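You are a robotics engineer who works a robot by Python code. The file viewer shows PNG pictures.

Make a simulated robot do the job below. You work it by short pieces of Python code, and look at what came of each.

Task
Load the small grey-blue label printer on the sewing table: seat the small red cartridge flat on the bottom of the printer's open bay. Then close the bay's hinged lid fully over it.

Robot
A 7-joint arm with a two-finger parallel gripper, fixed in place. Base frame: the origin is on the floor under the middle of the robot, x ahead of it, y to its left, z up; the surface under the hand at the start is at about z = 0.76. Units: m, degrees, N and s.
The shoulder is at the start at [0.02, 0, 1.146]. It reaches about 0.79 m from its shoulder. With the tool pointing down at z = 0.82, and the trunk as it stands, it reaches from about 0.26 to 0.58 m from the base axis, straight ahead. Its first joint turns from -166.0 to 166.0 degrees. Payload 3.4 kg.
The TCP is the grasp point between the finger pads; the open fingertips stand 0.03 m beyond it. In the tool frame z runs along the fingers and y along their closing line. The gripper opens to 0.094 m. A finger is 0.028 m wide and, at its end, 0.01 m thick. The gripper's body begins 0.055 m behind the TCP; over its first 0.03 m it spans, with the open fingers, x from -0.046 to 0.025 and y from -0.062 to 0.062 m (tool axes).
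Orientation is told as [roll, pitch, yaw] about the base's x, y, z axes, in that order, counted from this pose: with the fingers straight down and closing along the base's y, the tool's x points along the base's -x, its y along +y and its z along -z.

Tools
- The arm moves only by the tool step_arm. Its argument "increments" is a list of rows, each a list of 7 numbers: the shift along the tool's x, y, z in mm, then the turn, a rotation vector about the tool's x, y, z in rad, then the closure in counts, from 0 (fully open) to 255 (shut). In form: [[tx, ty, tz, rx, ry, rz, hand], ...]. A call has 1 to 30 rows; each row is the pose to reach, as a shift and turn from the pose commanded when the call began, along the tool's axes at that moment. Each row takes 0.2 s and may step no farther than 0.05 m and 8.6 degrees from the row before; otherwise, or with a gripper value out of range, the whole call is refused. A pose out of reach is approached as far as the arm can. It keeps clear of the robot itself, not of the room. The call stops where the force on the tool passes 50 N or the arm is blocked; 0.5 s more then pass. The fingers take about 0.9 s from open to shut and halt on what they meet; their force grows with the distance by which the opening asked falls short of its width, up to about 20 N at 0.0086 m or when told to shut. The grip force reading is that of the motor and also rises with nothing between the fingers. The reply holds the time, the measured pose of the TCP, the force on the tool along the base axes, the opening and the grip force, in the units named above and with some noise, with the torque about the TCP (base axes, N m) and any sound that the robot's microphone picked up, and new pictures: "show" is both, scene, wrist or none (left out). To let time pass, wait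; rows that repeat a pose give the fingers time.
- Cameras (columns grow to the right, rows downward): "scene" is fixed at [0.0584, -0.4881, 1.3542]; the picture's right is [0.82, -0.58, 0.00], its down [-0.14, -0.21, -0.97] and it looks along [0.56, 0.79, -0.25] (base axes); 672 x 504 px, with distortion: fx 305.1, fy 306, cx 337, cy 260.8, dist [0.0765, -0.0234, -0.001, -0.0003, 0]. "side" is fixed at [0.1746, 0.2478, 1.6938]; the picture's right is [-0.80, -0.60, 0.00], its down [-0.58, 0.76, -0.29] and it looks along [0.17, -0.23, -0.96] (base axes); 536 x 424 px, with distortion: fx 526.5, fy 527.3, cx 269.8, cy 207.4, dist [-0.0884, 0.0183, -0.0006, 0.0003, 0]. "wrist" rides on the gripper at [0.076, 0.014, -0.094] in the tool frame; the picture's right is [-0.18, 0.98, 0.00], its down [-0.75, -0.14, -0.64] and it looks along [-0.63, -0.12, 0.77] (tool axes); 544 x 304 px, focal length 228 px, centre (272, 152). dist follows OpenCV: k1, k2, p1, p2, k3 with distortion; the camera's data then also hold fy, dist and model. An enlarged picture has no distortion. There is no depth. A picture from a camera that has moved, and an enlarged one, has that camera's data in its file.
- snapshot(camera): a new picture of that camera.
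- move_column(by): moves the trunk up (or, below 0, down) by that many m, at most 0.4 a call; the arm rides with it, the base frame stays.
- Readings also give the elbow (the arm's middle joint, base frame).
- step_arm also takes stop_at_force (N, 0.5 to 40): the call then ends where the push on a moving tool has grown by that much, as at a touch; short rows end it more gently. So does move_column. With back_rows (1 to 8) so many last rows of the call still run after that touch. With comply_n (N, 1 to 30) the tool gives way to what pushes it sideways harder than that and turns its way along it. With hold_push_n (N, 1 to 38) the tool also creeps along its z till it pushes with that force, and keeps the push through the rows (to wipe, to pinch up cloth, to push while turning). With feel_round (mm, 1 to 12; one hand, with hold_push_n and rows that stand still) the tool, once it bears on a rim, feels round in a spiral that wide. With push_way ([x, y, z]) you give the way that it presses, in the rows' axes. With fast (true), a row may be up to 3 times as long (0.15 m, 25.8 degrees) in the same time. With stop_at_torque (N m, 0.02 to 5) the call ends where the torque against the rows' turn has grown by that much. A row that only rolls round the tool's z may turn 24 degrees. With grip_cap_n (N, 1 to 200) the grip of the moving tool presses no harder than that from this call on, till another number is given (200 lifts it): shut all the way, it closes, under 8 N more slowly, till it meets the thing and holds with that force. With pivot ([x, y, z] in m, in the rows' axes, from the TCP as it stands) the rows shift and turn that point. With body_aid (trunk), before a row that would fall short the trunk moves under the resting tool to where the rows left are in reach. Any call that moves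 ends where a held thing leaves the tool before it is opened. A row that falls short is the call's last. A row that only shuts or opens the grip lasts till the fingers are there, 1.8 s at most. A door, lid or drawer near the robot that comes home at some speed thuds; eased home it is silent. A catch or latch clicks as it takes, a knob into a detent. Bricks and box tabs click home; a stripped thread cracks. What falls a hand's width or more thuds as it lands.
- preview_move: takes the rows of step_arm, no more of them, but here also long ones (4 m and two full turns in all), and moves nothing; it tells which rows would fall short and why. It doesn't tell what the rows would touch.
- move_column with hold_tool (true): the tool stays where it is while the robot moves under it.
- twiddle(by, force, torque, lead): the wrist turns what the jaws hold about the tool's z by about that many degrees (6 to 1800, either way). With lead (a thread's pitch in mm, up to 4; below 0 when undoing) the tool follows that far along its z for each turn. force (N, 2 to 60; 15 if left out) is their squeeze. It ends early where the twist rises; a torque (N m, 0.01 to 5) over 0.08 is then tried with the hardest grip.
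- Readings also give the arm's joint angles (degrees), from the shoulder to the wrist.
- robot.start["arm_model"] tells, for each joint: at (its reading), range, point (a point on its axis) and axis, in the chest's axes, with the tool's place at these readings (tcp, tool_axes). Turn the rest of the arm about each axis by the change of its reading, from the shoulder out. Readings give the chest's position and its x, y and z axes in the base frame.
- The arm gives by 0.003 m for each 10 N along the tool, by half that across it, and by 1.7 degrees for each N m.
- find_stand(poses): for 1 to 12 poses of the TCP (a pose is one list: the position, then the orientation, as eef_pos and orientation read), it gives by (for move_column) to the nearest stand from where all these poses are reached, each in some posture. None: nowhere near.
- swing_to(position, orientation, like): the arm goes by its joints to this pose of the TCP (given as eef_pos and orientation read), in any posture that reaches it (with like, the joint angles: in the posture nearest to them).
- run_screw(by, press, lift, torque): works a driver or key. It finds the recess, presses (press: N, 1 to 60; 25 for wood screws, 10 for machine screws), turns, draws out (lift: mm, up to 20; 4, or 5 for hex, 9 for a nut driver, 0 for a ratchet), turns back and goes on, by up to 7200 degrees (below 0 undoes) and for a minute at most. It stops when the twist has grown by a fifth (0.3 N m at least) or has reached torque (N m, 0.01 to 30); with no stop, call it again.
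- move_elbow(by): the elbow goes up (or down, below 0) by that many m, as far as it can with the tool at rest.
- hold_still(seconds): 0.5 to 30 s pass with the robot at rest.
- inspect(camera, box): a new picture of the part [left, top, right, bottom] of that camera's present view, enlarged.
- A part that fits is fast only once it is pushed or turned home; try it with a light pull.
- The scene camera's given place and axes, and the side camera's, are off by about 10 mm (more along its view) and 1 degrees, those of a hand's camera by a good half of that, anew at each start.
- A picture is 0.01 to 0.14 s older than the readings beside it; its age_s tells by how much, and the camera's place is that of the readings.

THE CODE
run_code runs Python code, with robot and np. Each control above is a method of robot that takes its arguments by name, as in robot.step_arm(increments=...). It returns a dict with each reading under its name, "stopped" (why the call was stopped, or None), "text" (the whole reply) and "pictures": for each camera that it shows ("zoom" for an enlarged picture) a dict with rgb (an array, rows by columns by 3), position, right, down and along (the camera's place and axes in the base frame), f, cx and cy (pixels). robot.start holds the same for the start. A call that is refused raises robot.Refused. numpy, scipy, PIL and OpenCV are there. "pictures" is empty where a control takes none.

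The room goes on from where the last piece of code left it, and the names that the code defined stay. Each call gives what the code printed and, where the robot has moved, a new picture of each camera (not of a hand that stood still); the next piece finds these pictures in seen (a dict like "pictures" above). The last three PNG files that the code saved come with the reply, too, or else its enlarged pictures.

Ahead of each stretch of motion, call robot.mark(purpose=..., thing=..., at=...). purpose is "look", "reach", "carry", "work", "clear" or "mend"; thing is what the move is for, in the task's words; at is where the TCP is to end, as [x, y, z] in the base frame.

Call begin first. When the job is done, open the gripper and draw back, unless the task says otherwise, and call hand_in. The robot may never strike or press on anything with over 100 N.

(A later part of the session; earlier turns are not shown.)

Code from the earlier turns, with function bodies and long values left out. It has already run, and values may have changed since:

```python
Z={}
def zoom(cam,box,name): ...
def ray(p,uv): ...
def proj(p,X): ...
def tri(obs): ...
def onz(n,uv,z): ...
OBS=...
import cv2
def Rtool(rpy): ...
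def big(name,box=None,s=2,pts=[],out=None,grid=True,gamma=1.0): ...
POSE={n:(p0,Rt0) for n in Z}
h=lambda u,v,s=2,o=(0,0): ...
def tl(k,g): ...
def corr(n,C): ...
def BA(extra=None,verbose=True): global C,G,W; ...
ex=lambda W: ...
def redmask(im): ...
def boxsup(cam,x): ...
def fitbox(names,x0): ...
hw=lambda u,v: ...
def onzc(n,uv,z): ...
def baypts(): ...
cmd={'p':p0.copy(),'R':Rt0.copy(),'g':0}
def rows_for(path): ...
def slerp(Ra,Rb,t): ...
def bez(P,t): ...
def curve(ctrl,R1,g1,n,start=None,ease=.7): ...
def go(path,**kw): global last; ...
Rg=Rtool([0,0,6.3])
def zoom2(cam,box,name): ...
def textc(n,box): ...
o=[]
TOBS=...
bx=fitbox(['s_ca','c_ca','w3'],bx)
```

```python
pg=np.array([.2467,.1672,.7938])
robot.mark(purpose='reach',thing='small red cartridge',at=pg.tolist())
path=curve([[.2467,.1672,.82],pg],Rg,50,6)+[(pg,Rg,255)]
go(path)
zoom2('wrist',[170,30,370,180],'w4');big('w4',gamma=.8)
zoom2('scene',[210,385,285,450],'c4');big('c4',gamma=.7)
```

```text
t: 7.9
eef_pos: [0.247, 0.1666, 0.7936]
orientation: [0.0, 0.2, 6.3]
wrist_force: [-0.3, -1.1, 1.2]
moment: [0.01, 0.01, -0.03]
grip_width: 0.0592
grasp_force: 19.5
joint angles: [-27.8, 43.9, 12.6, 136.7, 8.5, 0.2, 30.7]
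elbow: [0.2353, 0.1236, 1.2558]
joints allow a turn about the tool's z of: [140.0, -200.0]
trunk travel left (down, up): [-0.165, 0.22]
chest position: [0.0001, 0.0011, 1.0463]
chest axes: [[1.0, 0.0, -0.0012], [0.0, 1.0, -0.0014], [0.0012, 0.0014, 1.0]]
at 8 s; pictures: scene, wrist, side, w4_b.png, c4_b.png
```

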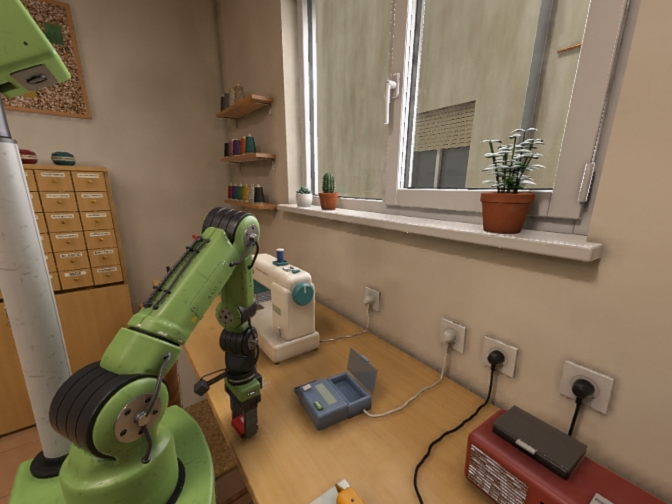

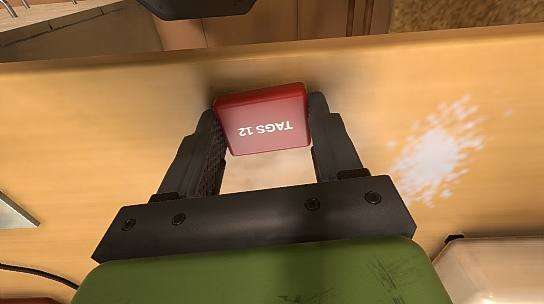

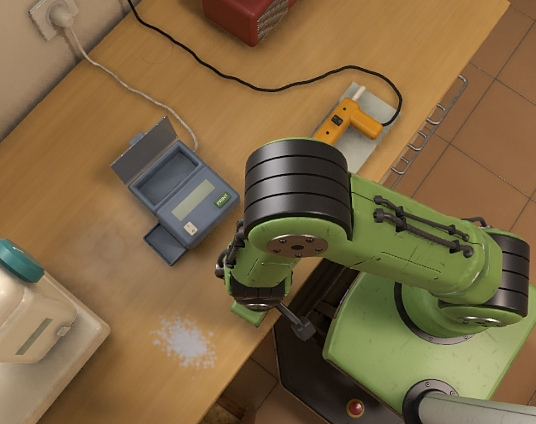

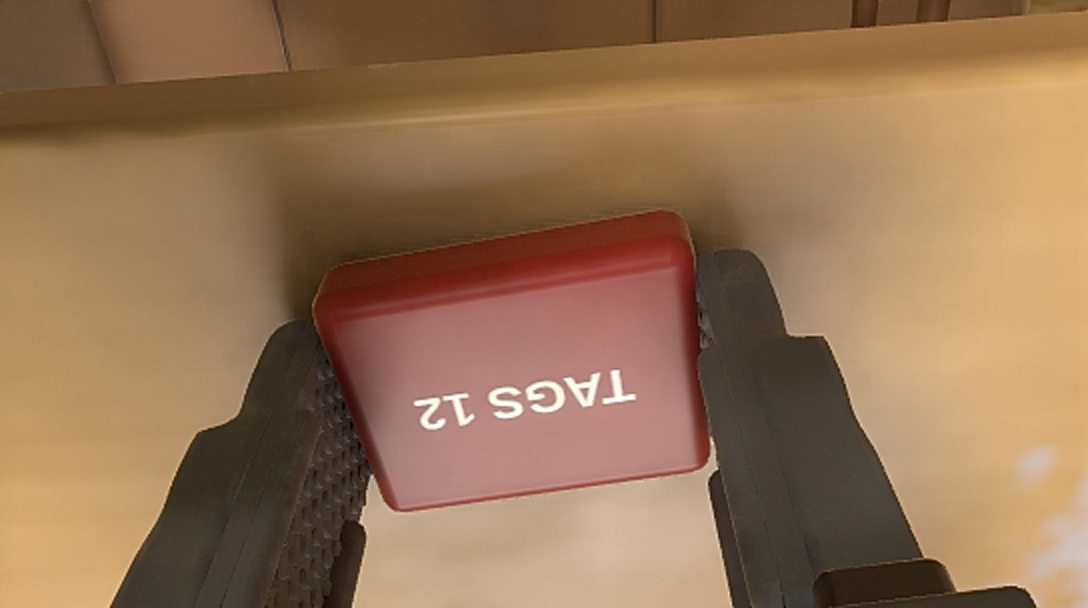

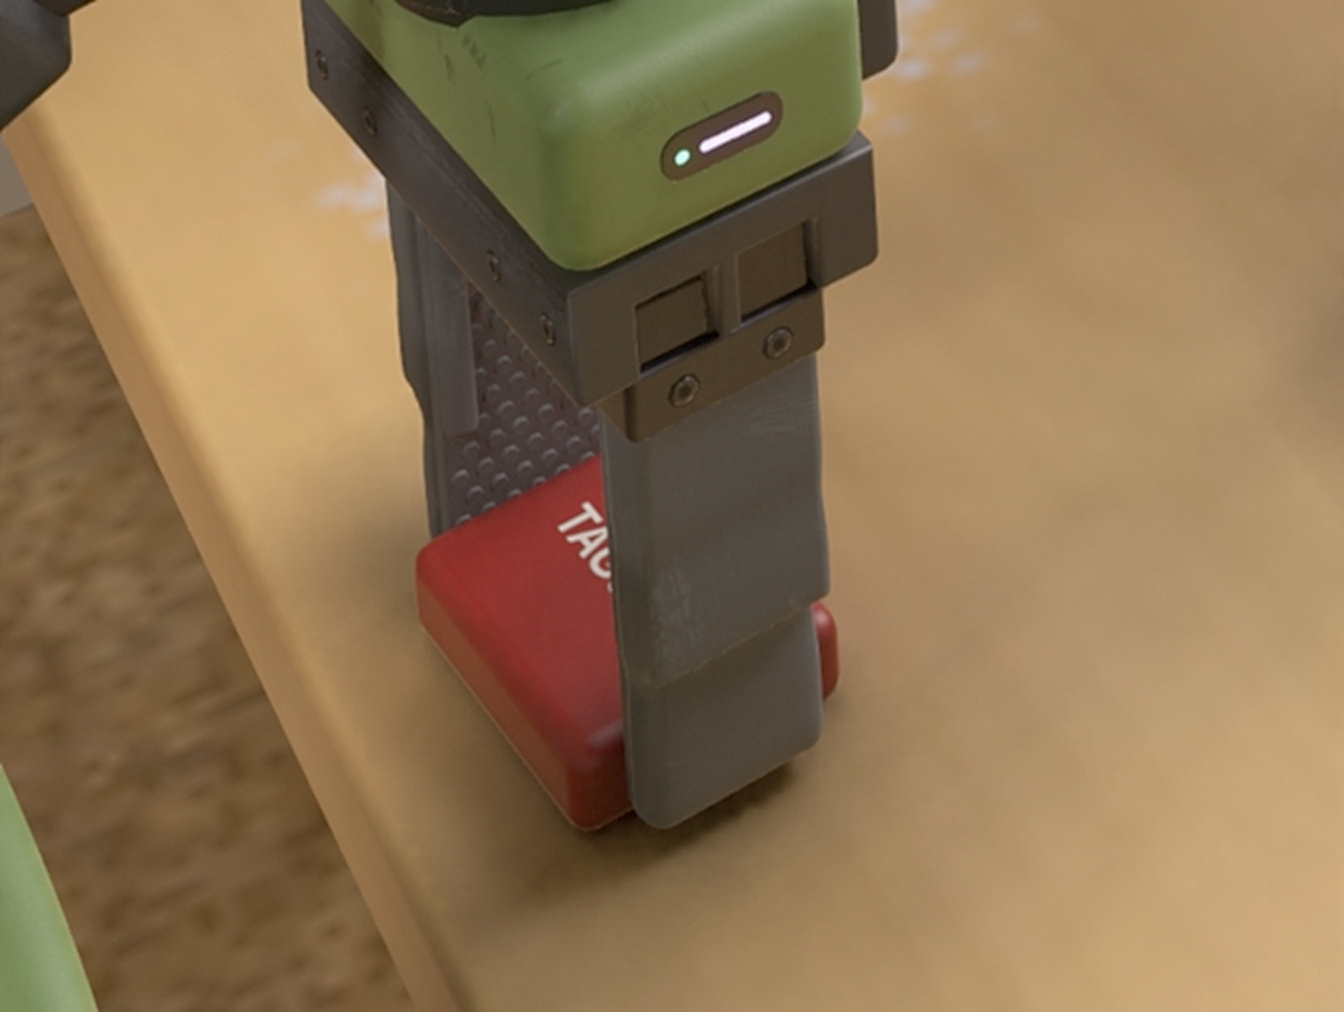

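```python
Rb=Rtool([0,0,-6.0])
robot.mark(purpose='carry',thing='small red cartridge',at=[.511,.096,.809])
path=curve([[.247,.167,.90],[.36,.135,.90],[.505,.097,.925],[.5105,.0965,.856]],Rb,255,16)
print(np.array([p[0] for p in path]))
t=robot.preview_move(increments=rows_for(path))['text'];print(t)
assert t.startswith('every')
go(path)
zoom2('wrist',[160,20,380,180],'w5');big('w5',gamma=.7)
zoom2('scene',[310,335,390,420],'c5');big('c5',gamma=.7)
zoom2('side',[105,115,225,235],'s5');big('s5',gamma=.7)
```

```text
[[0.2471 0.1671 0.803 ]
 [0.2491 0.1665 0.8171]
 [0.255  0.1648 0.8344]
 [0.267  0.1615 0.8526]
 [0.2854 0.1563 0.8684]
 [0.3085 0.15   0.8807]
 [0.3346 0.1428 0.8896]
 [0.3621 0.1353 0.8956]
 [0.39   0.1278 0.8991]
 [0.4174 0.1205 0.9003]
 [0.4435 0.1135 0.8992]
 [0.4673 0.1073 0.8952]
 [0.4874 0.1021 0.888 ]
 [0.5017 0.0985 0.8772]
 [0.5087 0.0968 0.865 ]
 [0.5105 0.0965 0.856 ]]
every row is in reach
t: 11.6
eef_pos: [0.5091, 0.0958, 0.856]
orientation: [-0.2, 0.1, -5.7]
wrist_force: [0.7, 0.1, -0.5]
moment: [0.03, 0.0, 0.0]
grip_width: 0.0592
grasp_force: 19.5
joint angles: [-9.8, 54.5, 3.0, 76.8, 3.8, 48.7, 14.5]
elbow: [0.2971, 0.0516, 1.2057]
joints allow a turn about the tool's z of: [200.0, -240.0]
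trunk travel left (down, up): [-0.165, 0.22]
chest position: [0.0027, 0.001, 1.0459]
chest axes: [[1.0, 0.0, -0.0019], [0.0, 1.0, -0.001], [0.0019, 0.001, 1.0]]
at 12 s; pictures: scene, wrist, side, w5_b.png, c5_b.png, s5_b.png
```

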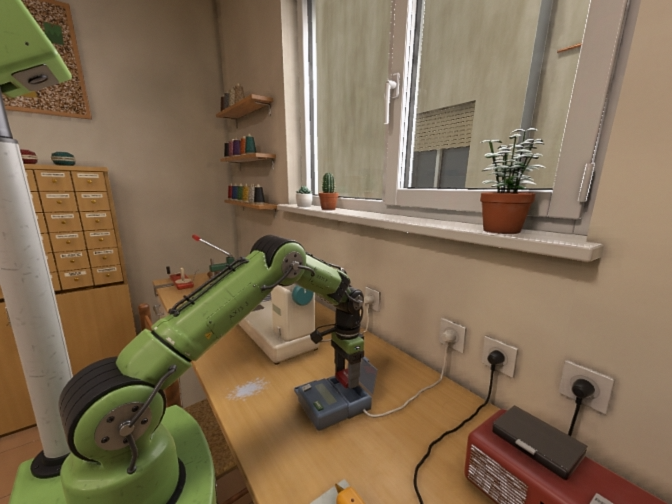

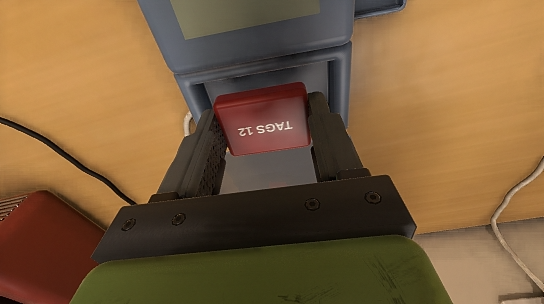

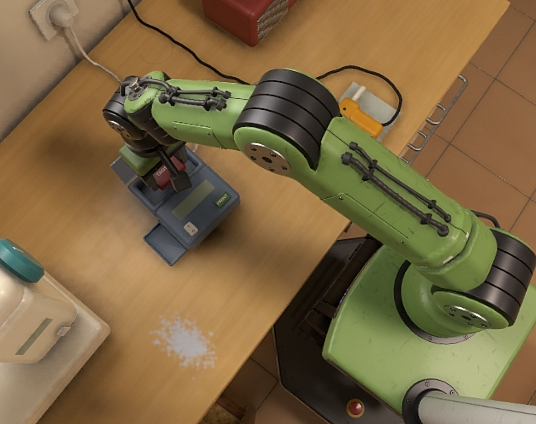

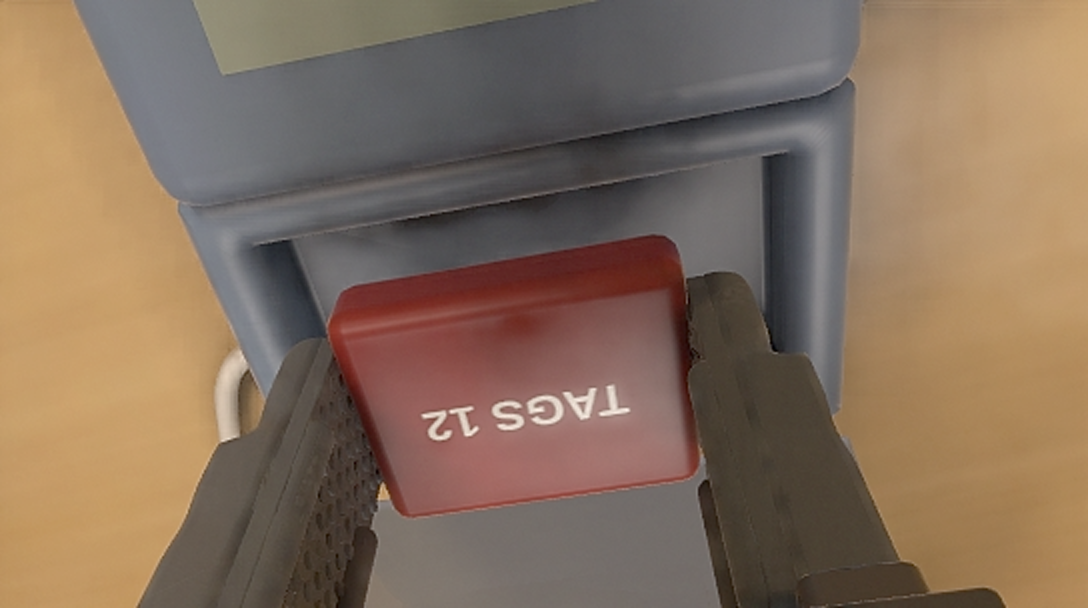

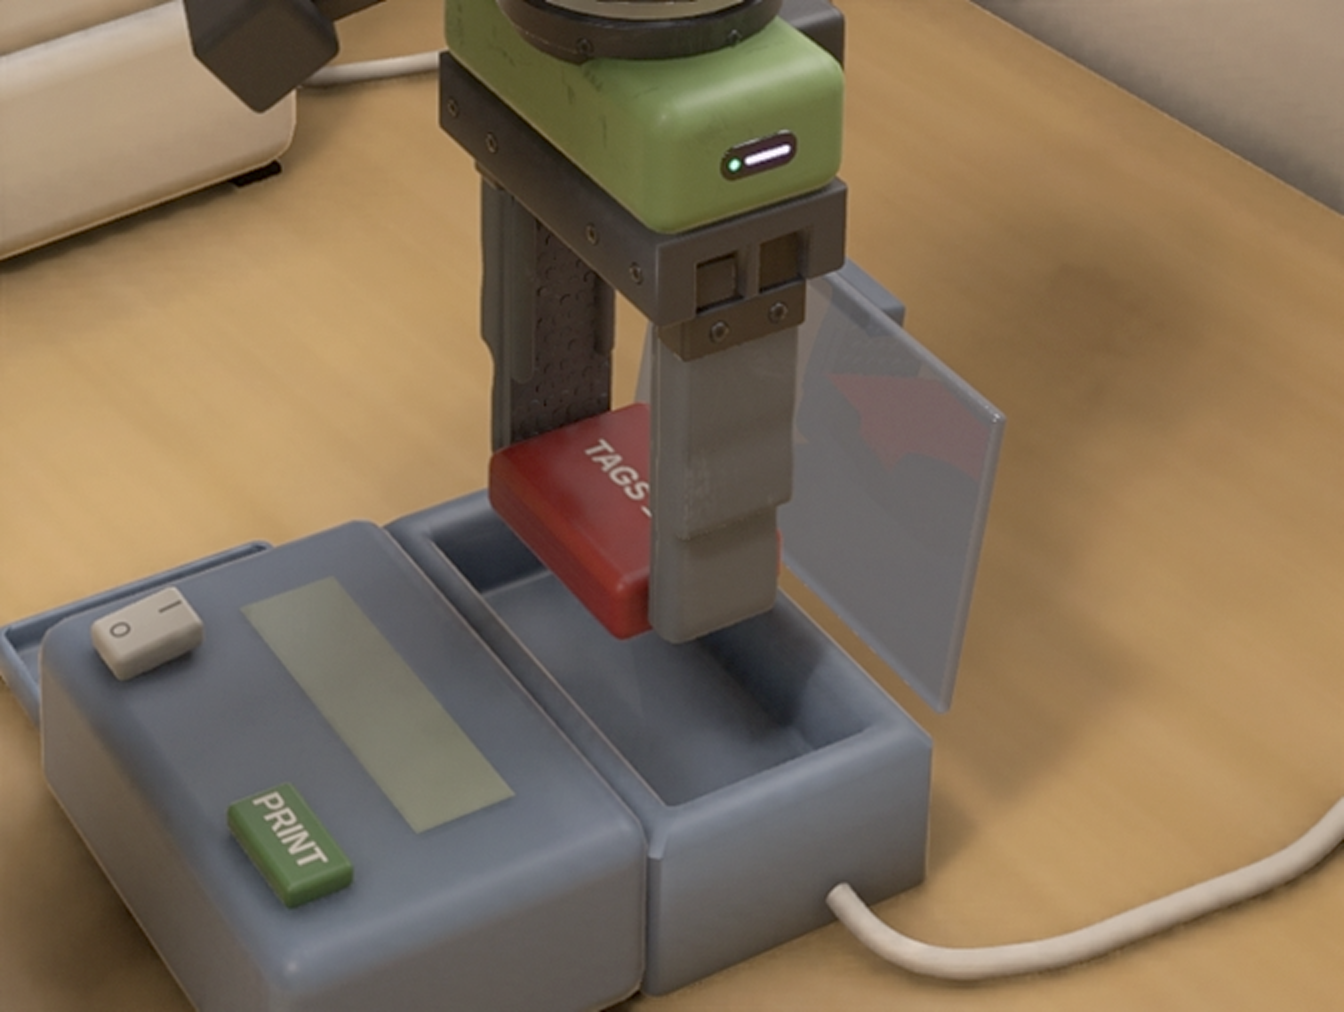

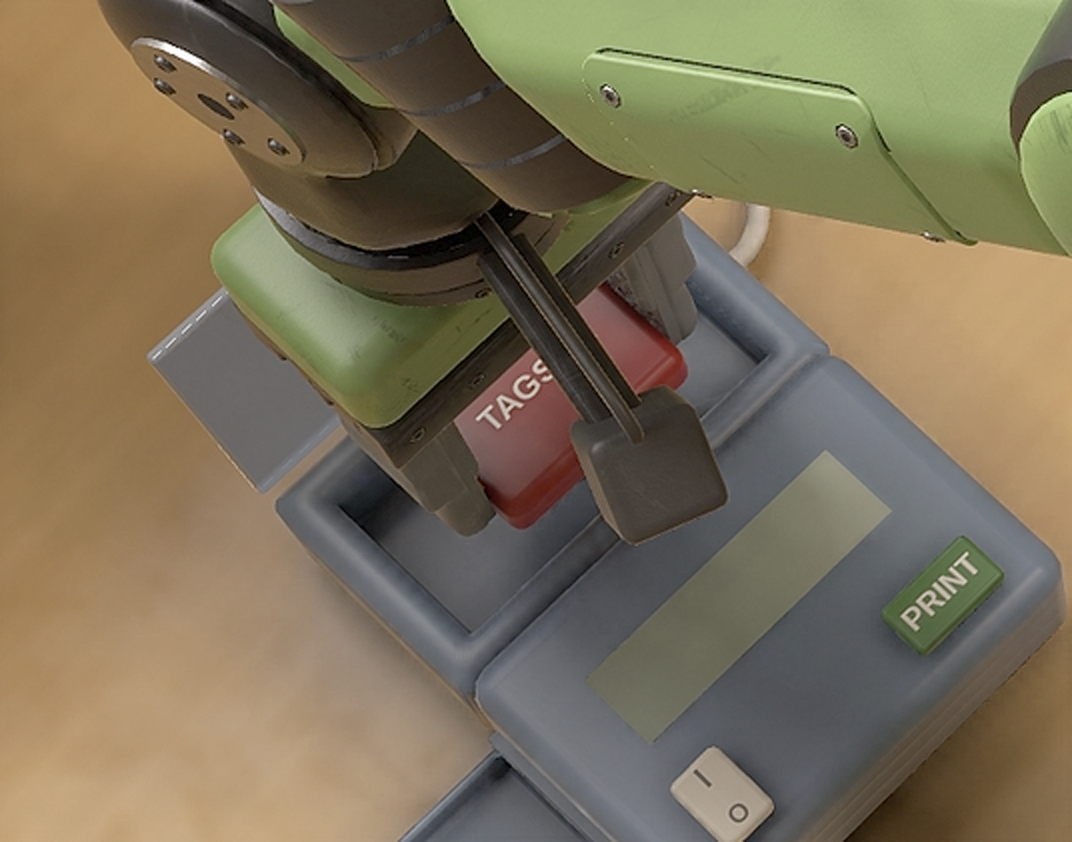

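```python
zoom2('wrist',[165,0,365,110],'w5d');big('w5d',gamma=.7)
OBS['disp_fr'].append(('w5',h(223,75)))
TOBS_all=list(TOBS)
TOBS=[t for t in TOBS if t[0] in('w_gr','c2g','s2g')]+[('c5','so+',h(453,107)),('c5','si+',h(491,142)),('c5','si-',h(592,233)),('c5','so-',h(636,273)),('c5','bc-',h(661,327)),('s5','so+',h(418,435)),('s5','si+',h(477,381)),('s5','si-',h(617,250)),('s5','so-',h(673,198)),('s5','bc+',h(396,471))]
OBS.pop('text')
BA(ex)
pT,RT=POSE['w5']
u_=np.array([np.cos(np.radians(-6)),np.sin(np.radians(-6)),0]);v_=np.array([-u_[1],u_[0],0])
loc=lambda X:np.round(1000*np.array([(X-pT)@u_,(X-pT)@v_,X[2]]),1)
for k in W: print(k,loc(W[k]))
zt=W['disp_fr'][2]-.003
for lab,n,uv in [('nr','s_bay',h(830,392)),('nl','s_bay',h(503,690)),('fl','s_bay',h(358,550)),('fr','s_bay',h(684,255)),('nr','w5',h(250,245)),('nl','w5',h(792,152)),('nr','w2',h(319,378)),('nl','w2',h(735,348)),('onr','w5',h(178,203)),('onl','w5',h(853,80))]:
    print(lab,n,loc(onzc(n,uv,zt)))
for uv in [h(291,241),h(762,157),h(764,300)]: print('floor side',loc(onzc('w5',uv,.776)))
uv,_=textc('w5',[205,185,320,225]);print('text',loc(onzc('w5',uv,pT[2]-.0178)))
```

```text
cost 23.276725569227107
[[-0.0057  0.0068 -0.0049  0.0067  0.0126 -0.0006]
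 [-0.0022  0.0068  0.0076  0.0047  0.0093 -0.013 ]
 [ 0.0056  0.0041 -0.0159  0.0026  0.006  -0.004 ]] [ 0.0138  0.0479  0.0302  0.024   0.0395  0.0217 -0.0634  0.0474 -0.0552]
disp_fr [0.4514 0.0601 0.8059] [0.0006 0.0004 0.0012]
disp_nr [0.4276 0.0625 0.8061] [0.0007 0.0004 0.0012]
disp_nl [0.4363 0.147  0.8061] [0.0007 0.0005 0.0013]
disp_fl [0.46   0.1447 0.806 ] [0.0007 0.0005 0.0012]
lid_tl [0.5708 0.1553 0.8734] [0.0008 0.0006 0.0013]
lid_tr [0.5578 0.0267 0.8734] [0.0008 0.0005 0.0013]
lid_bl [0.5575 0.1565 0.8042] [0.0008 0.0006 0.0013]
lid_br [0.5442 0.0281 0.8042] [0.0008 0.0005 0.0013]
floor_fl [0.5433 0.1454 0.7788] [0.001  0.0009 0.0016]
floor_fr [0.5337 0.043  0.7777] [0.0015 0.0006 0.0034]
  res c2g tip++ [-1.6  0.6]
  res s2g tip++ [-0.3 -1.6]
  res c5 bc- [-2.3 -0.1]
  res s5 bc+ [1.8 0.2]
disp_fr [-53.6 -41.5 805.9]
disp_nr [-77.6 -41.7 806.1]
disp_nl [-77.8  43.3 806.1]
disp_fl [-54.   43.5 806. ]
lid_tl [ 55.1  65.7 873.4]
lid_tr [ 55.7 -63.6 873.4]
lid_bl [ 41.8  65.5 804.2]
lid_br [ 41.9 -63.7 804.2]
floor_fl [ 28.9  52.9 778.8]
floor_fr [ 30.  -50.  777.7]
nr s_bay [-24.7 -49.6 802.9]
nl s_bay [-23.4  53.8 802.9]
fl s_bay [ 26.   53.9 802.9]
fr s_bay [ 25.5 -49.9 802.9]
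nr w5 [-23.4 -50.  802.9]
nl w5 [-23.   53.1 802.9]
nr w2 [-23.6 -52.  802.9]
nl w2 [-23.6  52.2 802.9]
onr w5 [-33.5 -60.  802.9]
onl w5 [-33.4  63.4 802.9]
floor side [-13.  -52.2 776. ]
floor side [-13.3  52.5 776. ]
floor side [ 20.1  52.3 776. ]
text [  0.3 -11.6 838.2]
at 12 s; pictures: w5d_b.png
```

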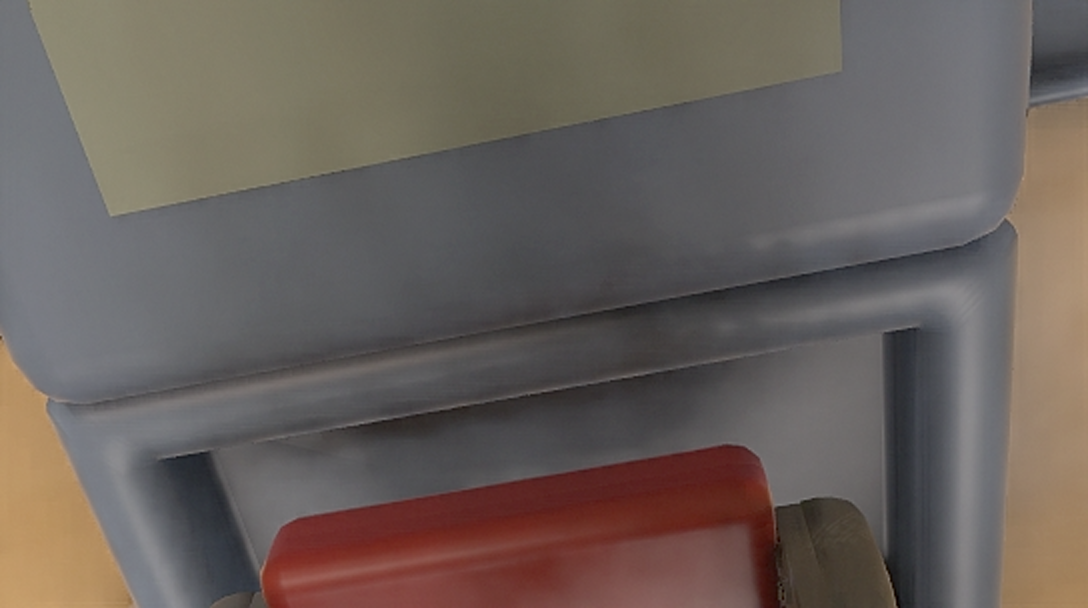

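```python
tgt=cmd['p']+.0022*u_+.0010*v_
robot.mark(purpose='carry',thing='small red cartridge',at=[float(tgt[0]),float(tgt[1]),.809])
path=[]
for z,f in [(.851,.5),(.846,1),(.841,1),(.836,1),(.831,1),(.826,1),(.821,1),(.817,1),(.814,1),(.812,1),(.8105,1),(.809,1),(.8075,1),(.806,1),(.8045,1),(.803,1)]:
    q=cmd['p']+(tgt-cmd['p'])*f;q[2]=z;path.append((q,Rb,255))
go(path,stop_at_force=5)
zoom2('wrist',[140,0,400,190],'w6');big('w6',gamma=.7)
zoom2('scene',[310,345,390,425],'c6');big('c6',gamma=.7)
zoom2('side',[105,115,225,235],'s6');big('s6',gamma=.7)
```

```text
t: 14.8
eef_pos: [0.5133, 0.097, 0.8117]
orientation: [-0.1, 0.1, -5.7]
wrist_force: [-0.3, 0.1, 1.1]
moment: [0.05, 0.01, 0.01]
grip_width: 0.0592
grasp_force: 19.4
joint angles: [-9.8, 60.0, 3.1, 75.4, 3.6, 44.5, 14.6]
elbow: [0.3098, 0.0509, 1.1757]
joints allow a turn about the tool's z of: [210.0, -240.0]
trunk travel left (down, up): [-0.166, 0.22]
chest position: [0.0026, 0.001, 1.0458]
chest axes: [[1.0, 0.0, -0.0019], [0.0, 1.0, -0.001], [0.0019, 0.001, 1.0]]
stopped in row 13: the force on the tool changed by as much as was asked; the commanded pose now lies on the row's line, as far along as the tool got
at 15 s; pictures: scene, wrist, side, w6_b.png, c6_b.png, s6_b.png
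```

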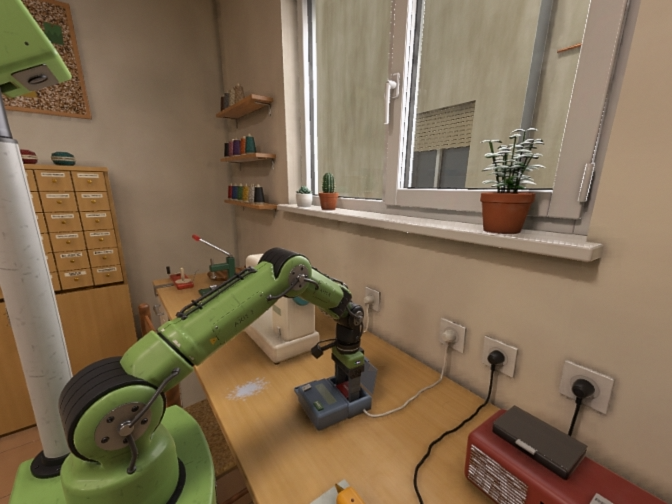

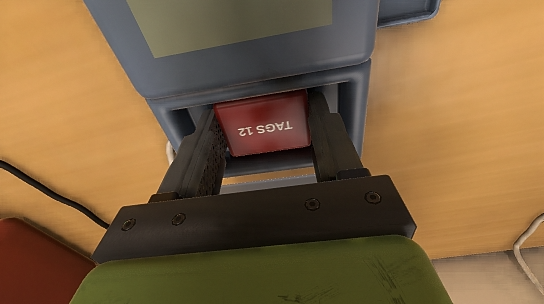

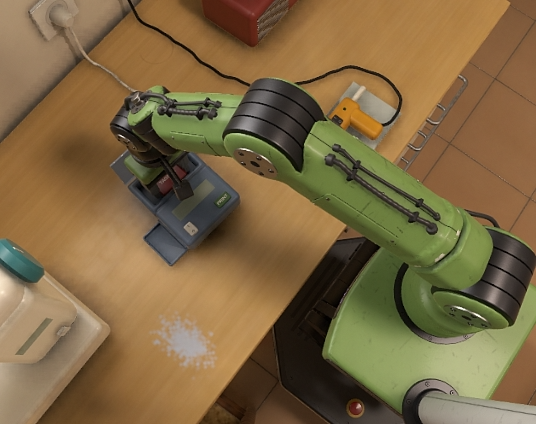

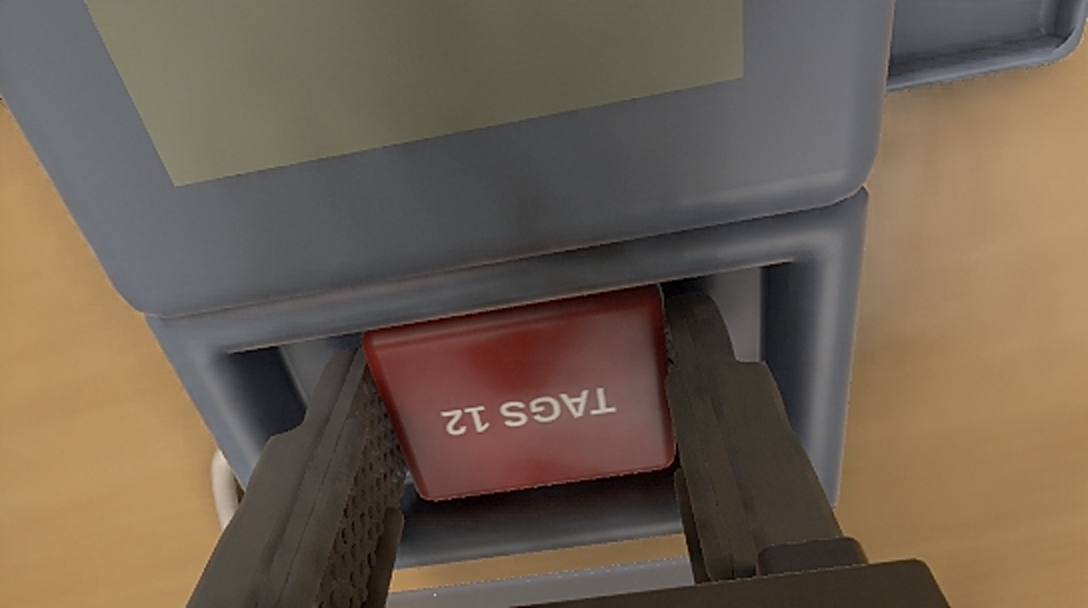

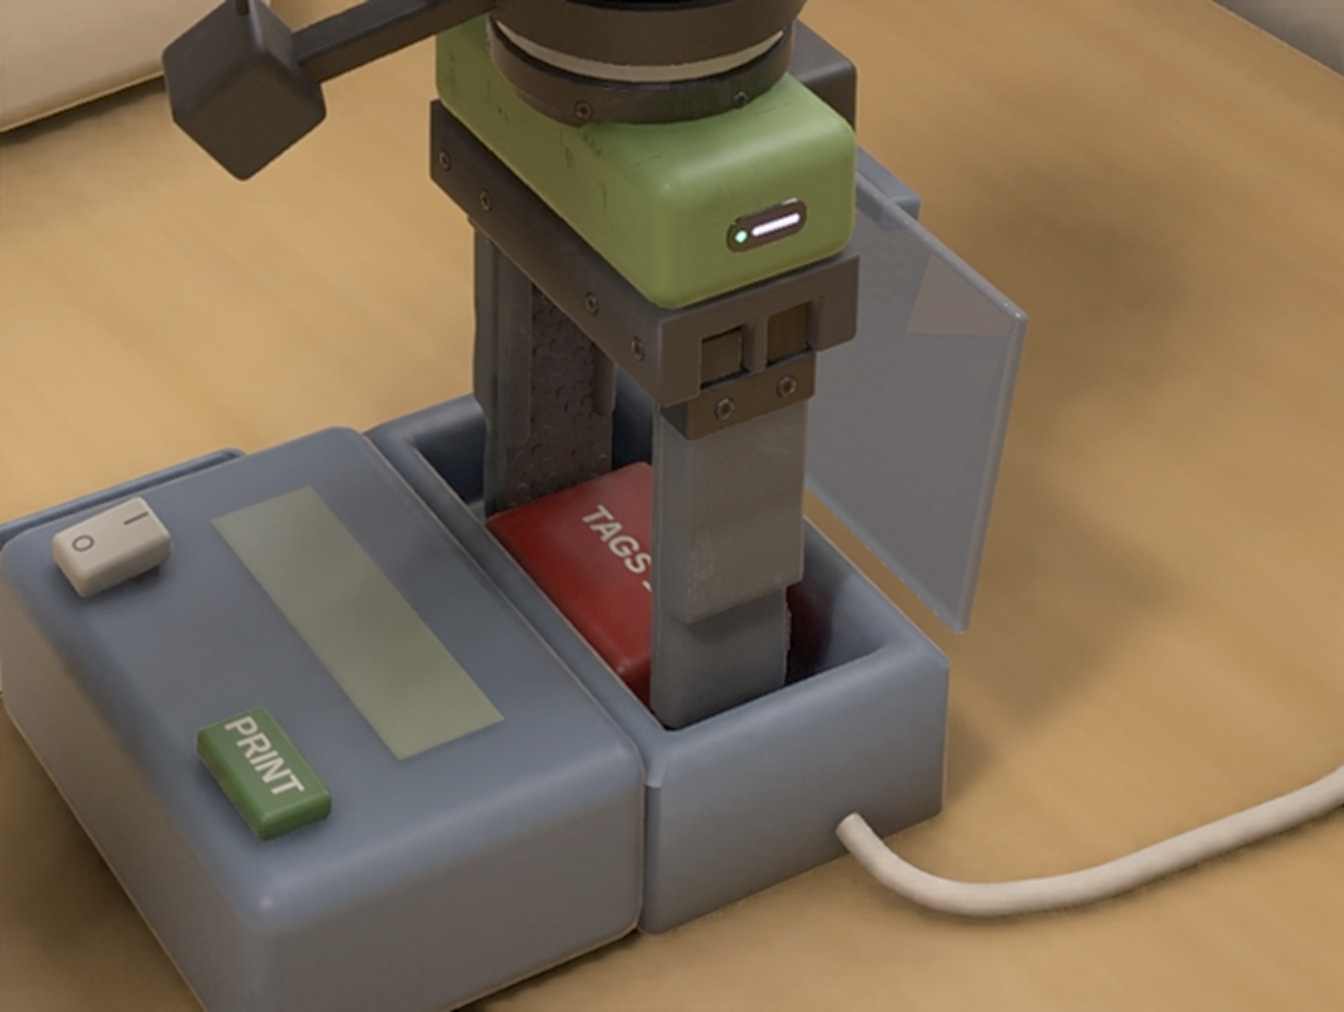

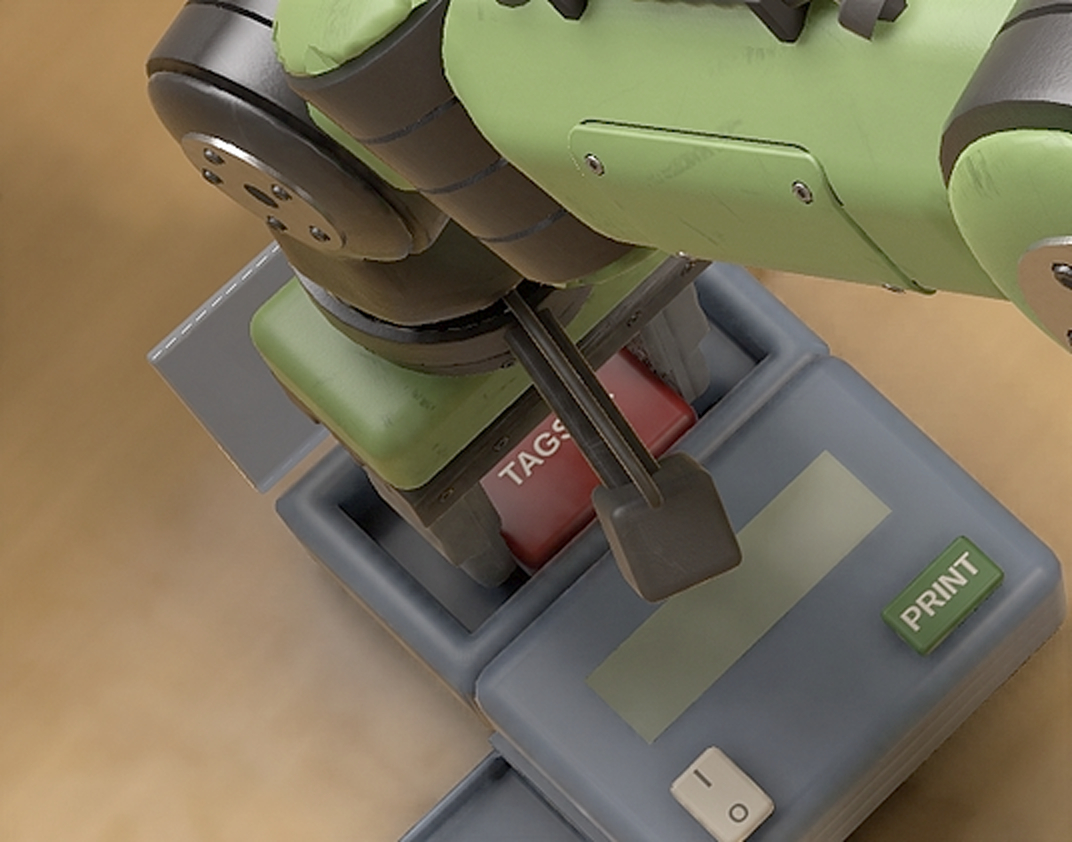

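```python
cmd.update(p=np.array([tgt[0],tgt[1],.8114]),R=Rb,g=255)
zoom2('scene',[360,190,620,420],'cwall');big('cwall',s=1)
L=lambda u,z,v=1.0:np.array([pT[0],pT[1],0])+u_*u/1000+v_*v/1000+np.array([0,0,z/1000])
print(loc(cmd['p']))
GO=70
p_open=[(cmd['p'].copy(),Rb,GO)]
p_up=curve([L(3.5,900),L(3.5,935),L(45,925),L(80,935),L(80,893)],Rb,GO,14,start=p_open[-1])
print(np.array([loc(p[0]) for p in p_up]))
Hu,Hz,rr,tt=39.,804.,58.,4.5
def arc(th):
    a=np.radians(th);return L(Hu-rr*np.cos(a)+tt*np.sin(a)+13.8,Hz+rr*np.sin(a)+tt*np.cos(a)+30)
p_arc=[(arc(t),Rb,GO) for t in range(100,-1,-10)]
print(robot.preview_move(increments=rows_for(p_open+p_up+p_arc))['text'])
print('wall',onzc('c_bay',h(1215,0),.761),onzc('c_bay',h(1343,73),.761))
```

```text
[  3.5   1.8 811.4]
[[  3.5   1.8 817.3]
 [  3.5   1.7 826.7]
 [  3.6   1.6 839. ]
 [  4.    1.5 853.6]
 [  5.    1.3 869.8]
 [  7.5   1.2 887.1]
 [ 13.1   1.1 904.1]
 [ 24.6   1.  917.8]
 [ 40.7   1.  924. ]
 [ 56.9   1.  923.5]
 [ 70.1   1.  917.7]
 [ 77.4   1.  908. ]
 [ 79.7   1.  898.9]
 [ 80.    1.  893. ]]
every row is in reach
wall [0.8295 0.2318 0.761 ] [0.8295 0.1867 0.761 ]
at 15 s; pictures: scene, wrist, side, cwall_b.png
```

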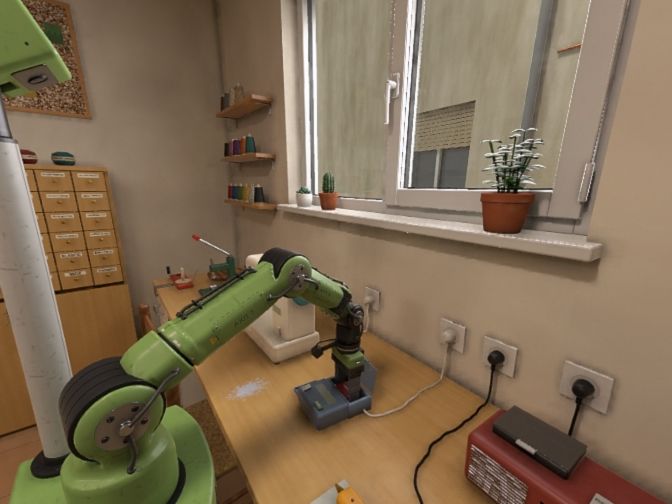

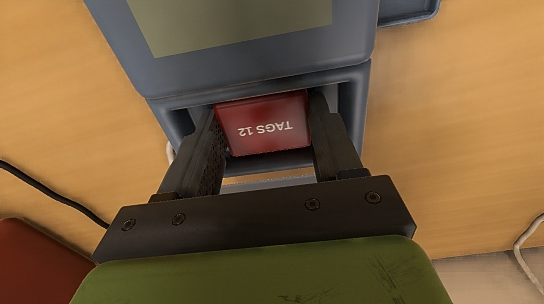

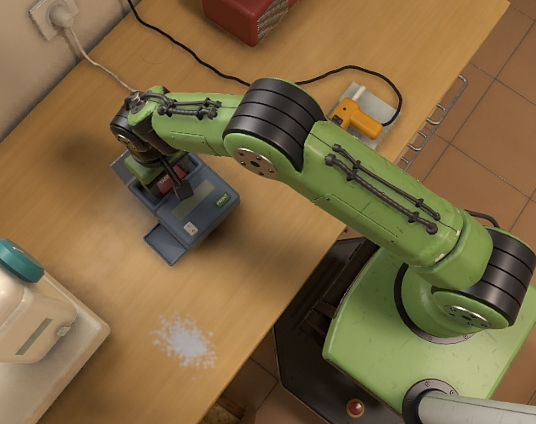

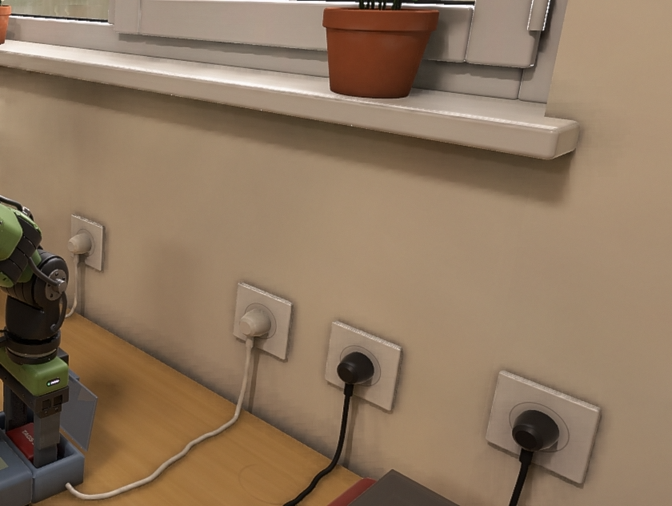

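```python
q=L(5,880)
robot.mark(purpose='clear',thing='small red cartridge',at=q.tolist())
r=go(p_open+curve([L(3.5,860,1.8),q],Rb,GO,6,start=p_open[-1]))
zoom2('wrist',[160,10,380,160],'w7');big('w7',gamma=.7)
assert not r['stopped'] and r['grip_width']>.065
q=L(79,893)
robot.mark(purpose='reach',thing="bay's hinged lid",at=q.tolist())
path=curve([L(8,928),L(42,925),L(79,935),q],Rb,GO,9)
print(np.array([loc(p[0]) for p in path]))
go(path)
zoom2('scene',[315,325,405,420],'c8');big('c8',gamma=.7)
zoom2('wrist',[130,0,410,190],'w8');big('w8',gamma=.7)
```

```text
t: 17.0
eef_pos: [0.5136, 0.0963, 0.8798]
orientation: [-0.2, 0.2, -5.7]
wrist_force: [-0.2, -0.3, 0.7]
moment: [0.02, 0.0, 0.01]
grip_width: 0.0682
grasp_force: 0.0
joint angles: [-9.9, 52.5, 3.0, 74.9, 3.9, 52.7, 14.4]
elbow: [0.292, 0.0493, 1.2122]
joints allow a turn about the tool's z of: [210.0, -240.0]
trunk travel left (down, up): [-0.166, 0.22]
chest position: [0.0027, 0.001, 1.0458]
chest axes: [[1.0, 0.0, -0.0019], [0.0, 1.0, -0.0011], [0.0019, 0.0011, 1.0]]
[[  5.7   1.  886.8]
 [  8.5   1.  898. ]
 [ 16.3   1.  910.8]
 [ 30.3   1.  920.3]
 [ 47.7   1.  923.8]
 [ 64.3   1.  920.8]
 [ 75.2   1.  910.8]
 [ 78.6   1.  899.8]
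 [ 79.    1.  893. ]]
t: 20.0
eef_pos: [0.5868, 0.0876, 0.8956]
orientation: [-0.1, 0.2, -5.7]
wrist_force: [-0.3, -0.1, -0.6]
moment: [0.01, 0.02, 0.01]
grip_width: 0.0682
grasp_force: 0.1
joint angles: [-8.9, 69.3, 0.6, 34.0, 2.5, 76.7, 12.5]
elbow: [0.3311, 0.0481, 1.1254]
joints allow a turn about the tool's z of: [180.0, -210.0]
trunk travel left (down, up): [-0.166, 0.22]
chest position: [0.0029, 0.0009, 1.0459]
chest axes: [[1.0, 0.0, -0.0021], [0.0, 1.0, -0.001], [0.0021, 0.001, 1.0]]
at 20 s; pictures: scene, wrist, side, w7_b.png, c8_b.png, w8_b.png
```

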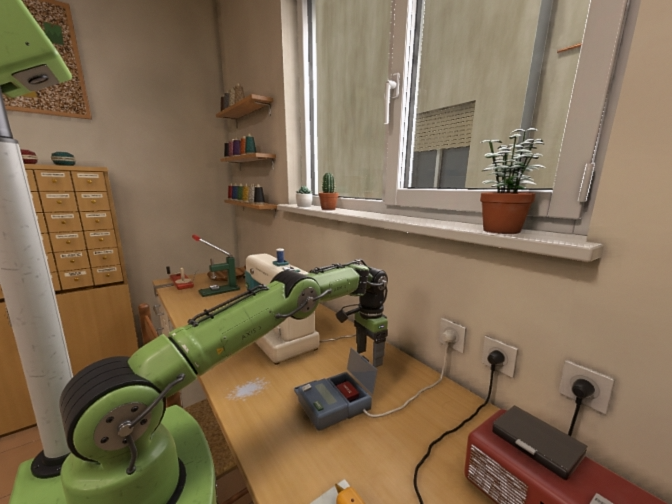

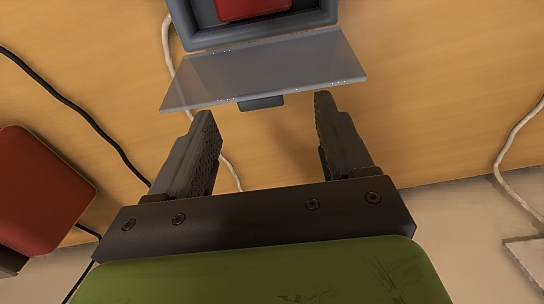

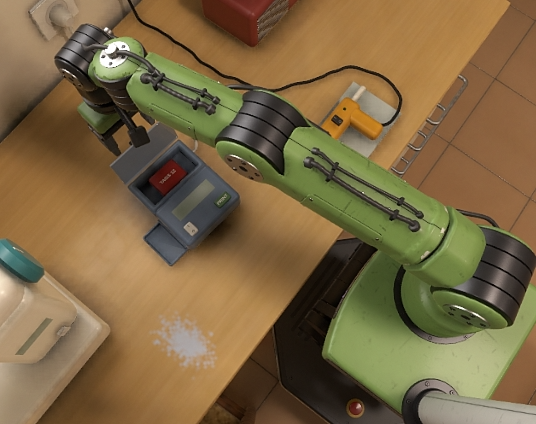

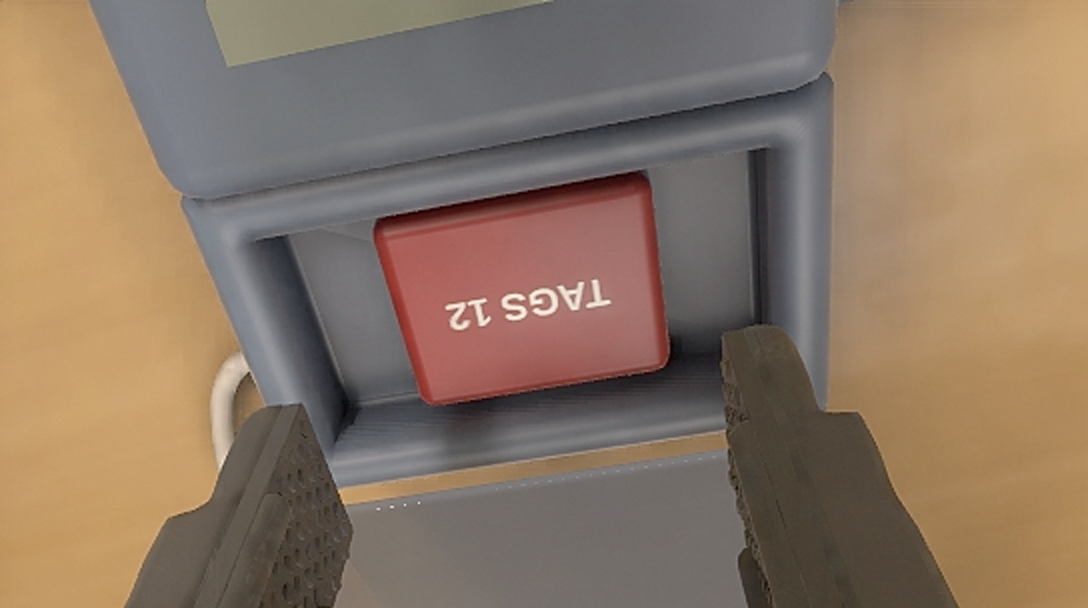

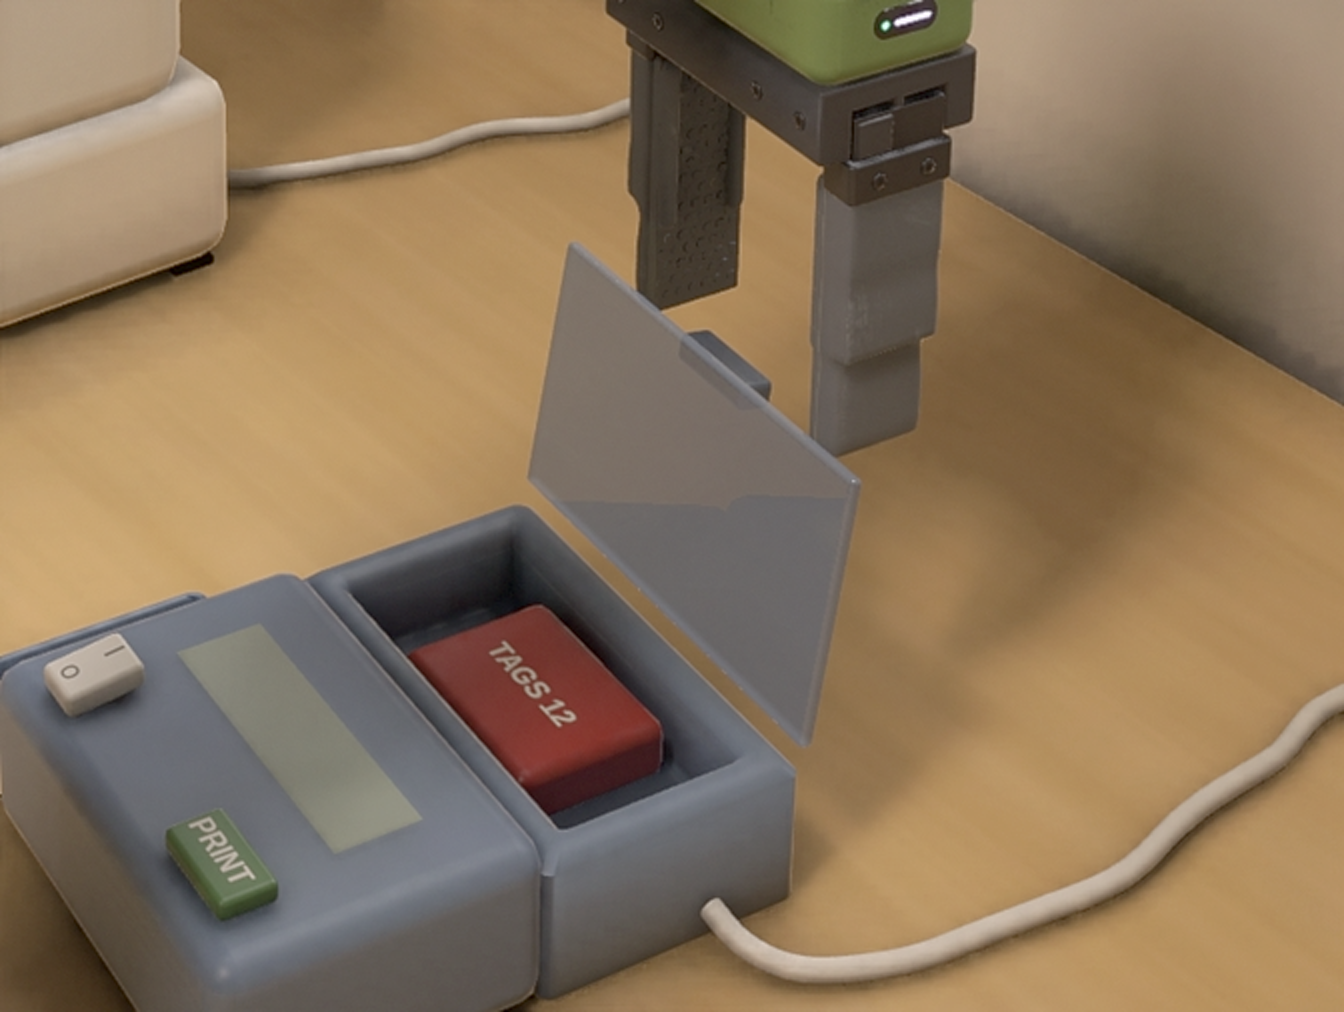

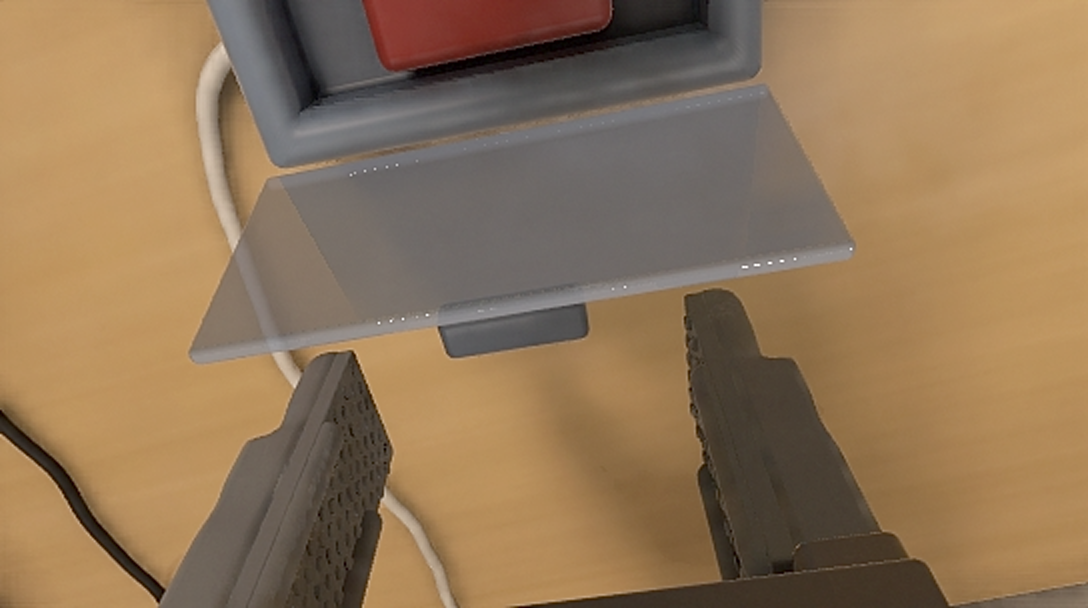

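```python
ths=[102,97,92,87,82,77,72,67,62,57,52,47,42,37,32,27,22,17,13,9,6,4,2.5,1,-.5,-2,-3.5]
path=[(L(74,892),Rb,GO),(L(71,891),Rb,GO)]+[(arc(t),Rb,GO) for t in ths]
path=path[:1]+path[2:]
robot.mark(purpose='work',thing="bay's hinged lid",at=arc(0).tolist())
r=go(path,stop_at_force=6)
print(loc(np.array(r['eef_pos'])))
zoom2('scene',[305,345,390,430],'c9');big('c9',gamma=.7)
zoom2('wrist',[120,0,410,190],'w9');big('w9',gamma=.7)
```

```text
t: 25.9
eef_pos: [0.5027, 0.0959, 0.836]
orientation: [-0.2, 0.2, -5.7]
wrist_force: [-0.5, 0.0, -0.4]
moment: [-0.02, -0.01, -0.02]
grip_width: 0.0682
grasp_force: 0.1
joint angles: [-9.7, 55.4, 3.6, 80.0, 4.1, 44.7, 14.7]
elbow: [0.2989, 0.0515, 1.1995]
joints allow a turn about the tool's z of: [200.0, -240.0]
trunk travel left (down, up): [-0.166, 0.22]
chest position: [0.0027, 0.001, 1.0458]
chest axes: [[1.0, 0.0, -0.0019], [0.0, 1.0, -0.0011], [0.0019, 0.0011, 1.0]]
heard: thud
[ -6.4  -0.6 836. ]
at 26 s; pictures: scene, wrist, side, c9_b.png, w9_b.png
```

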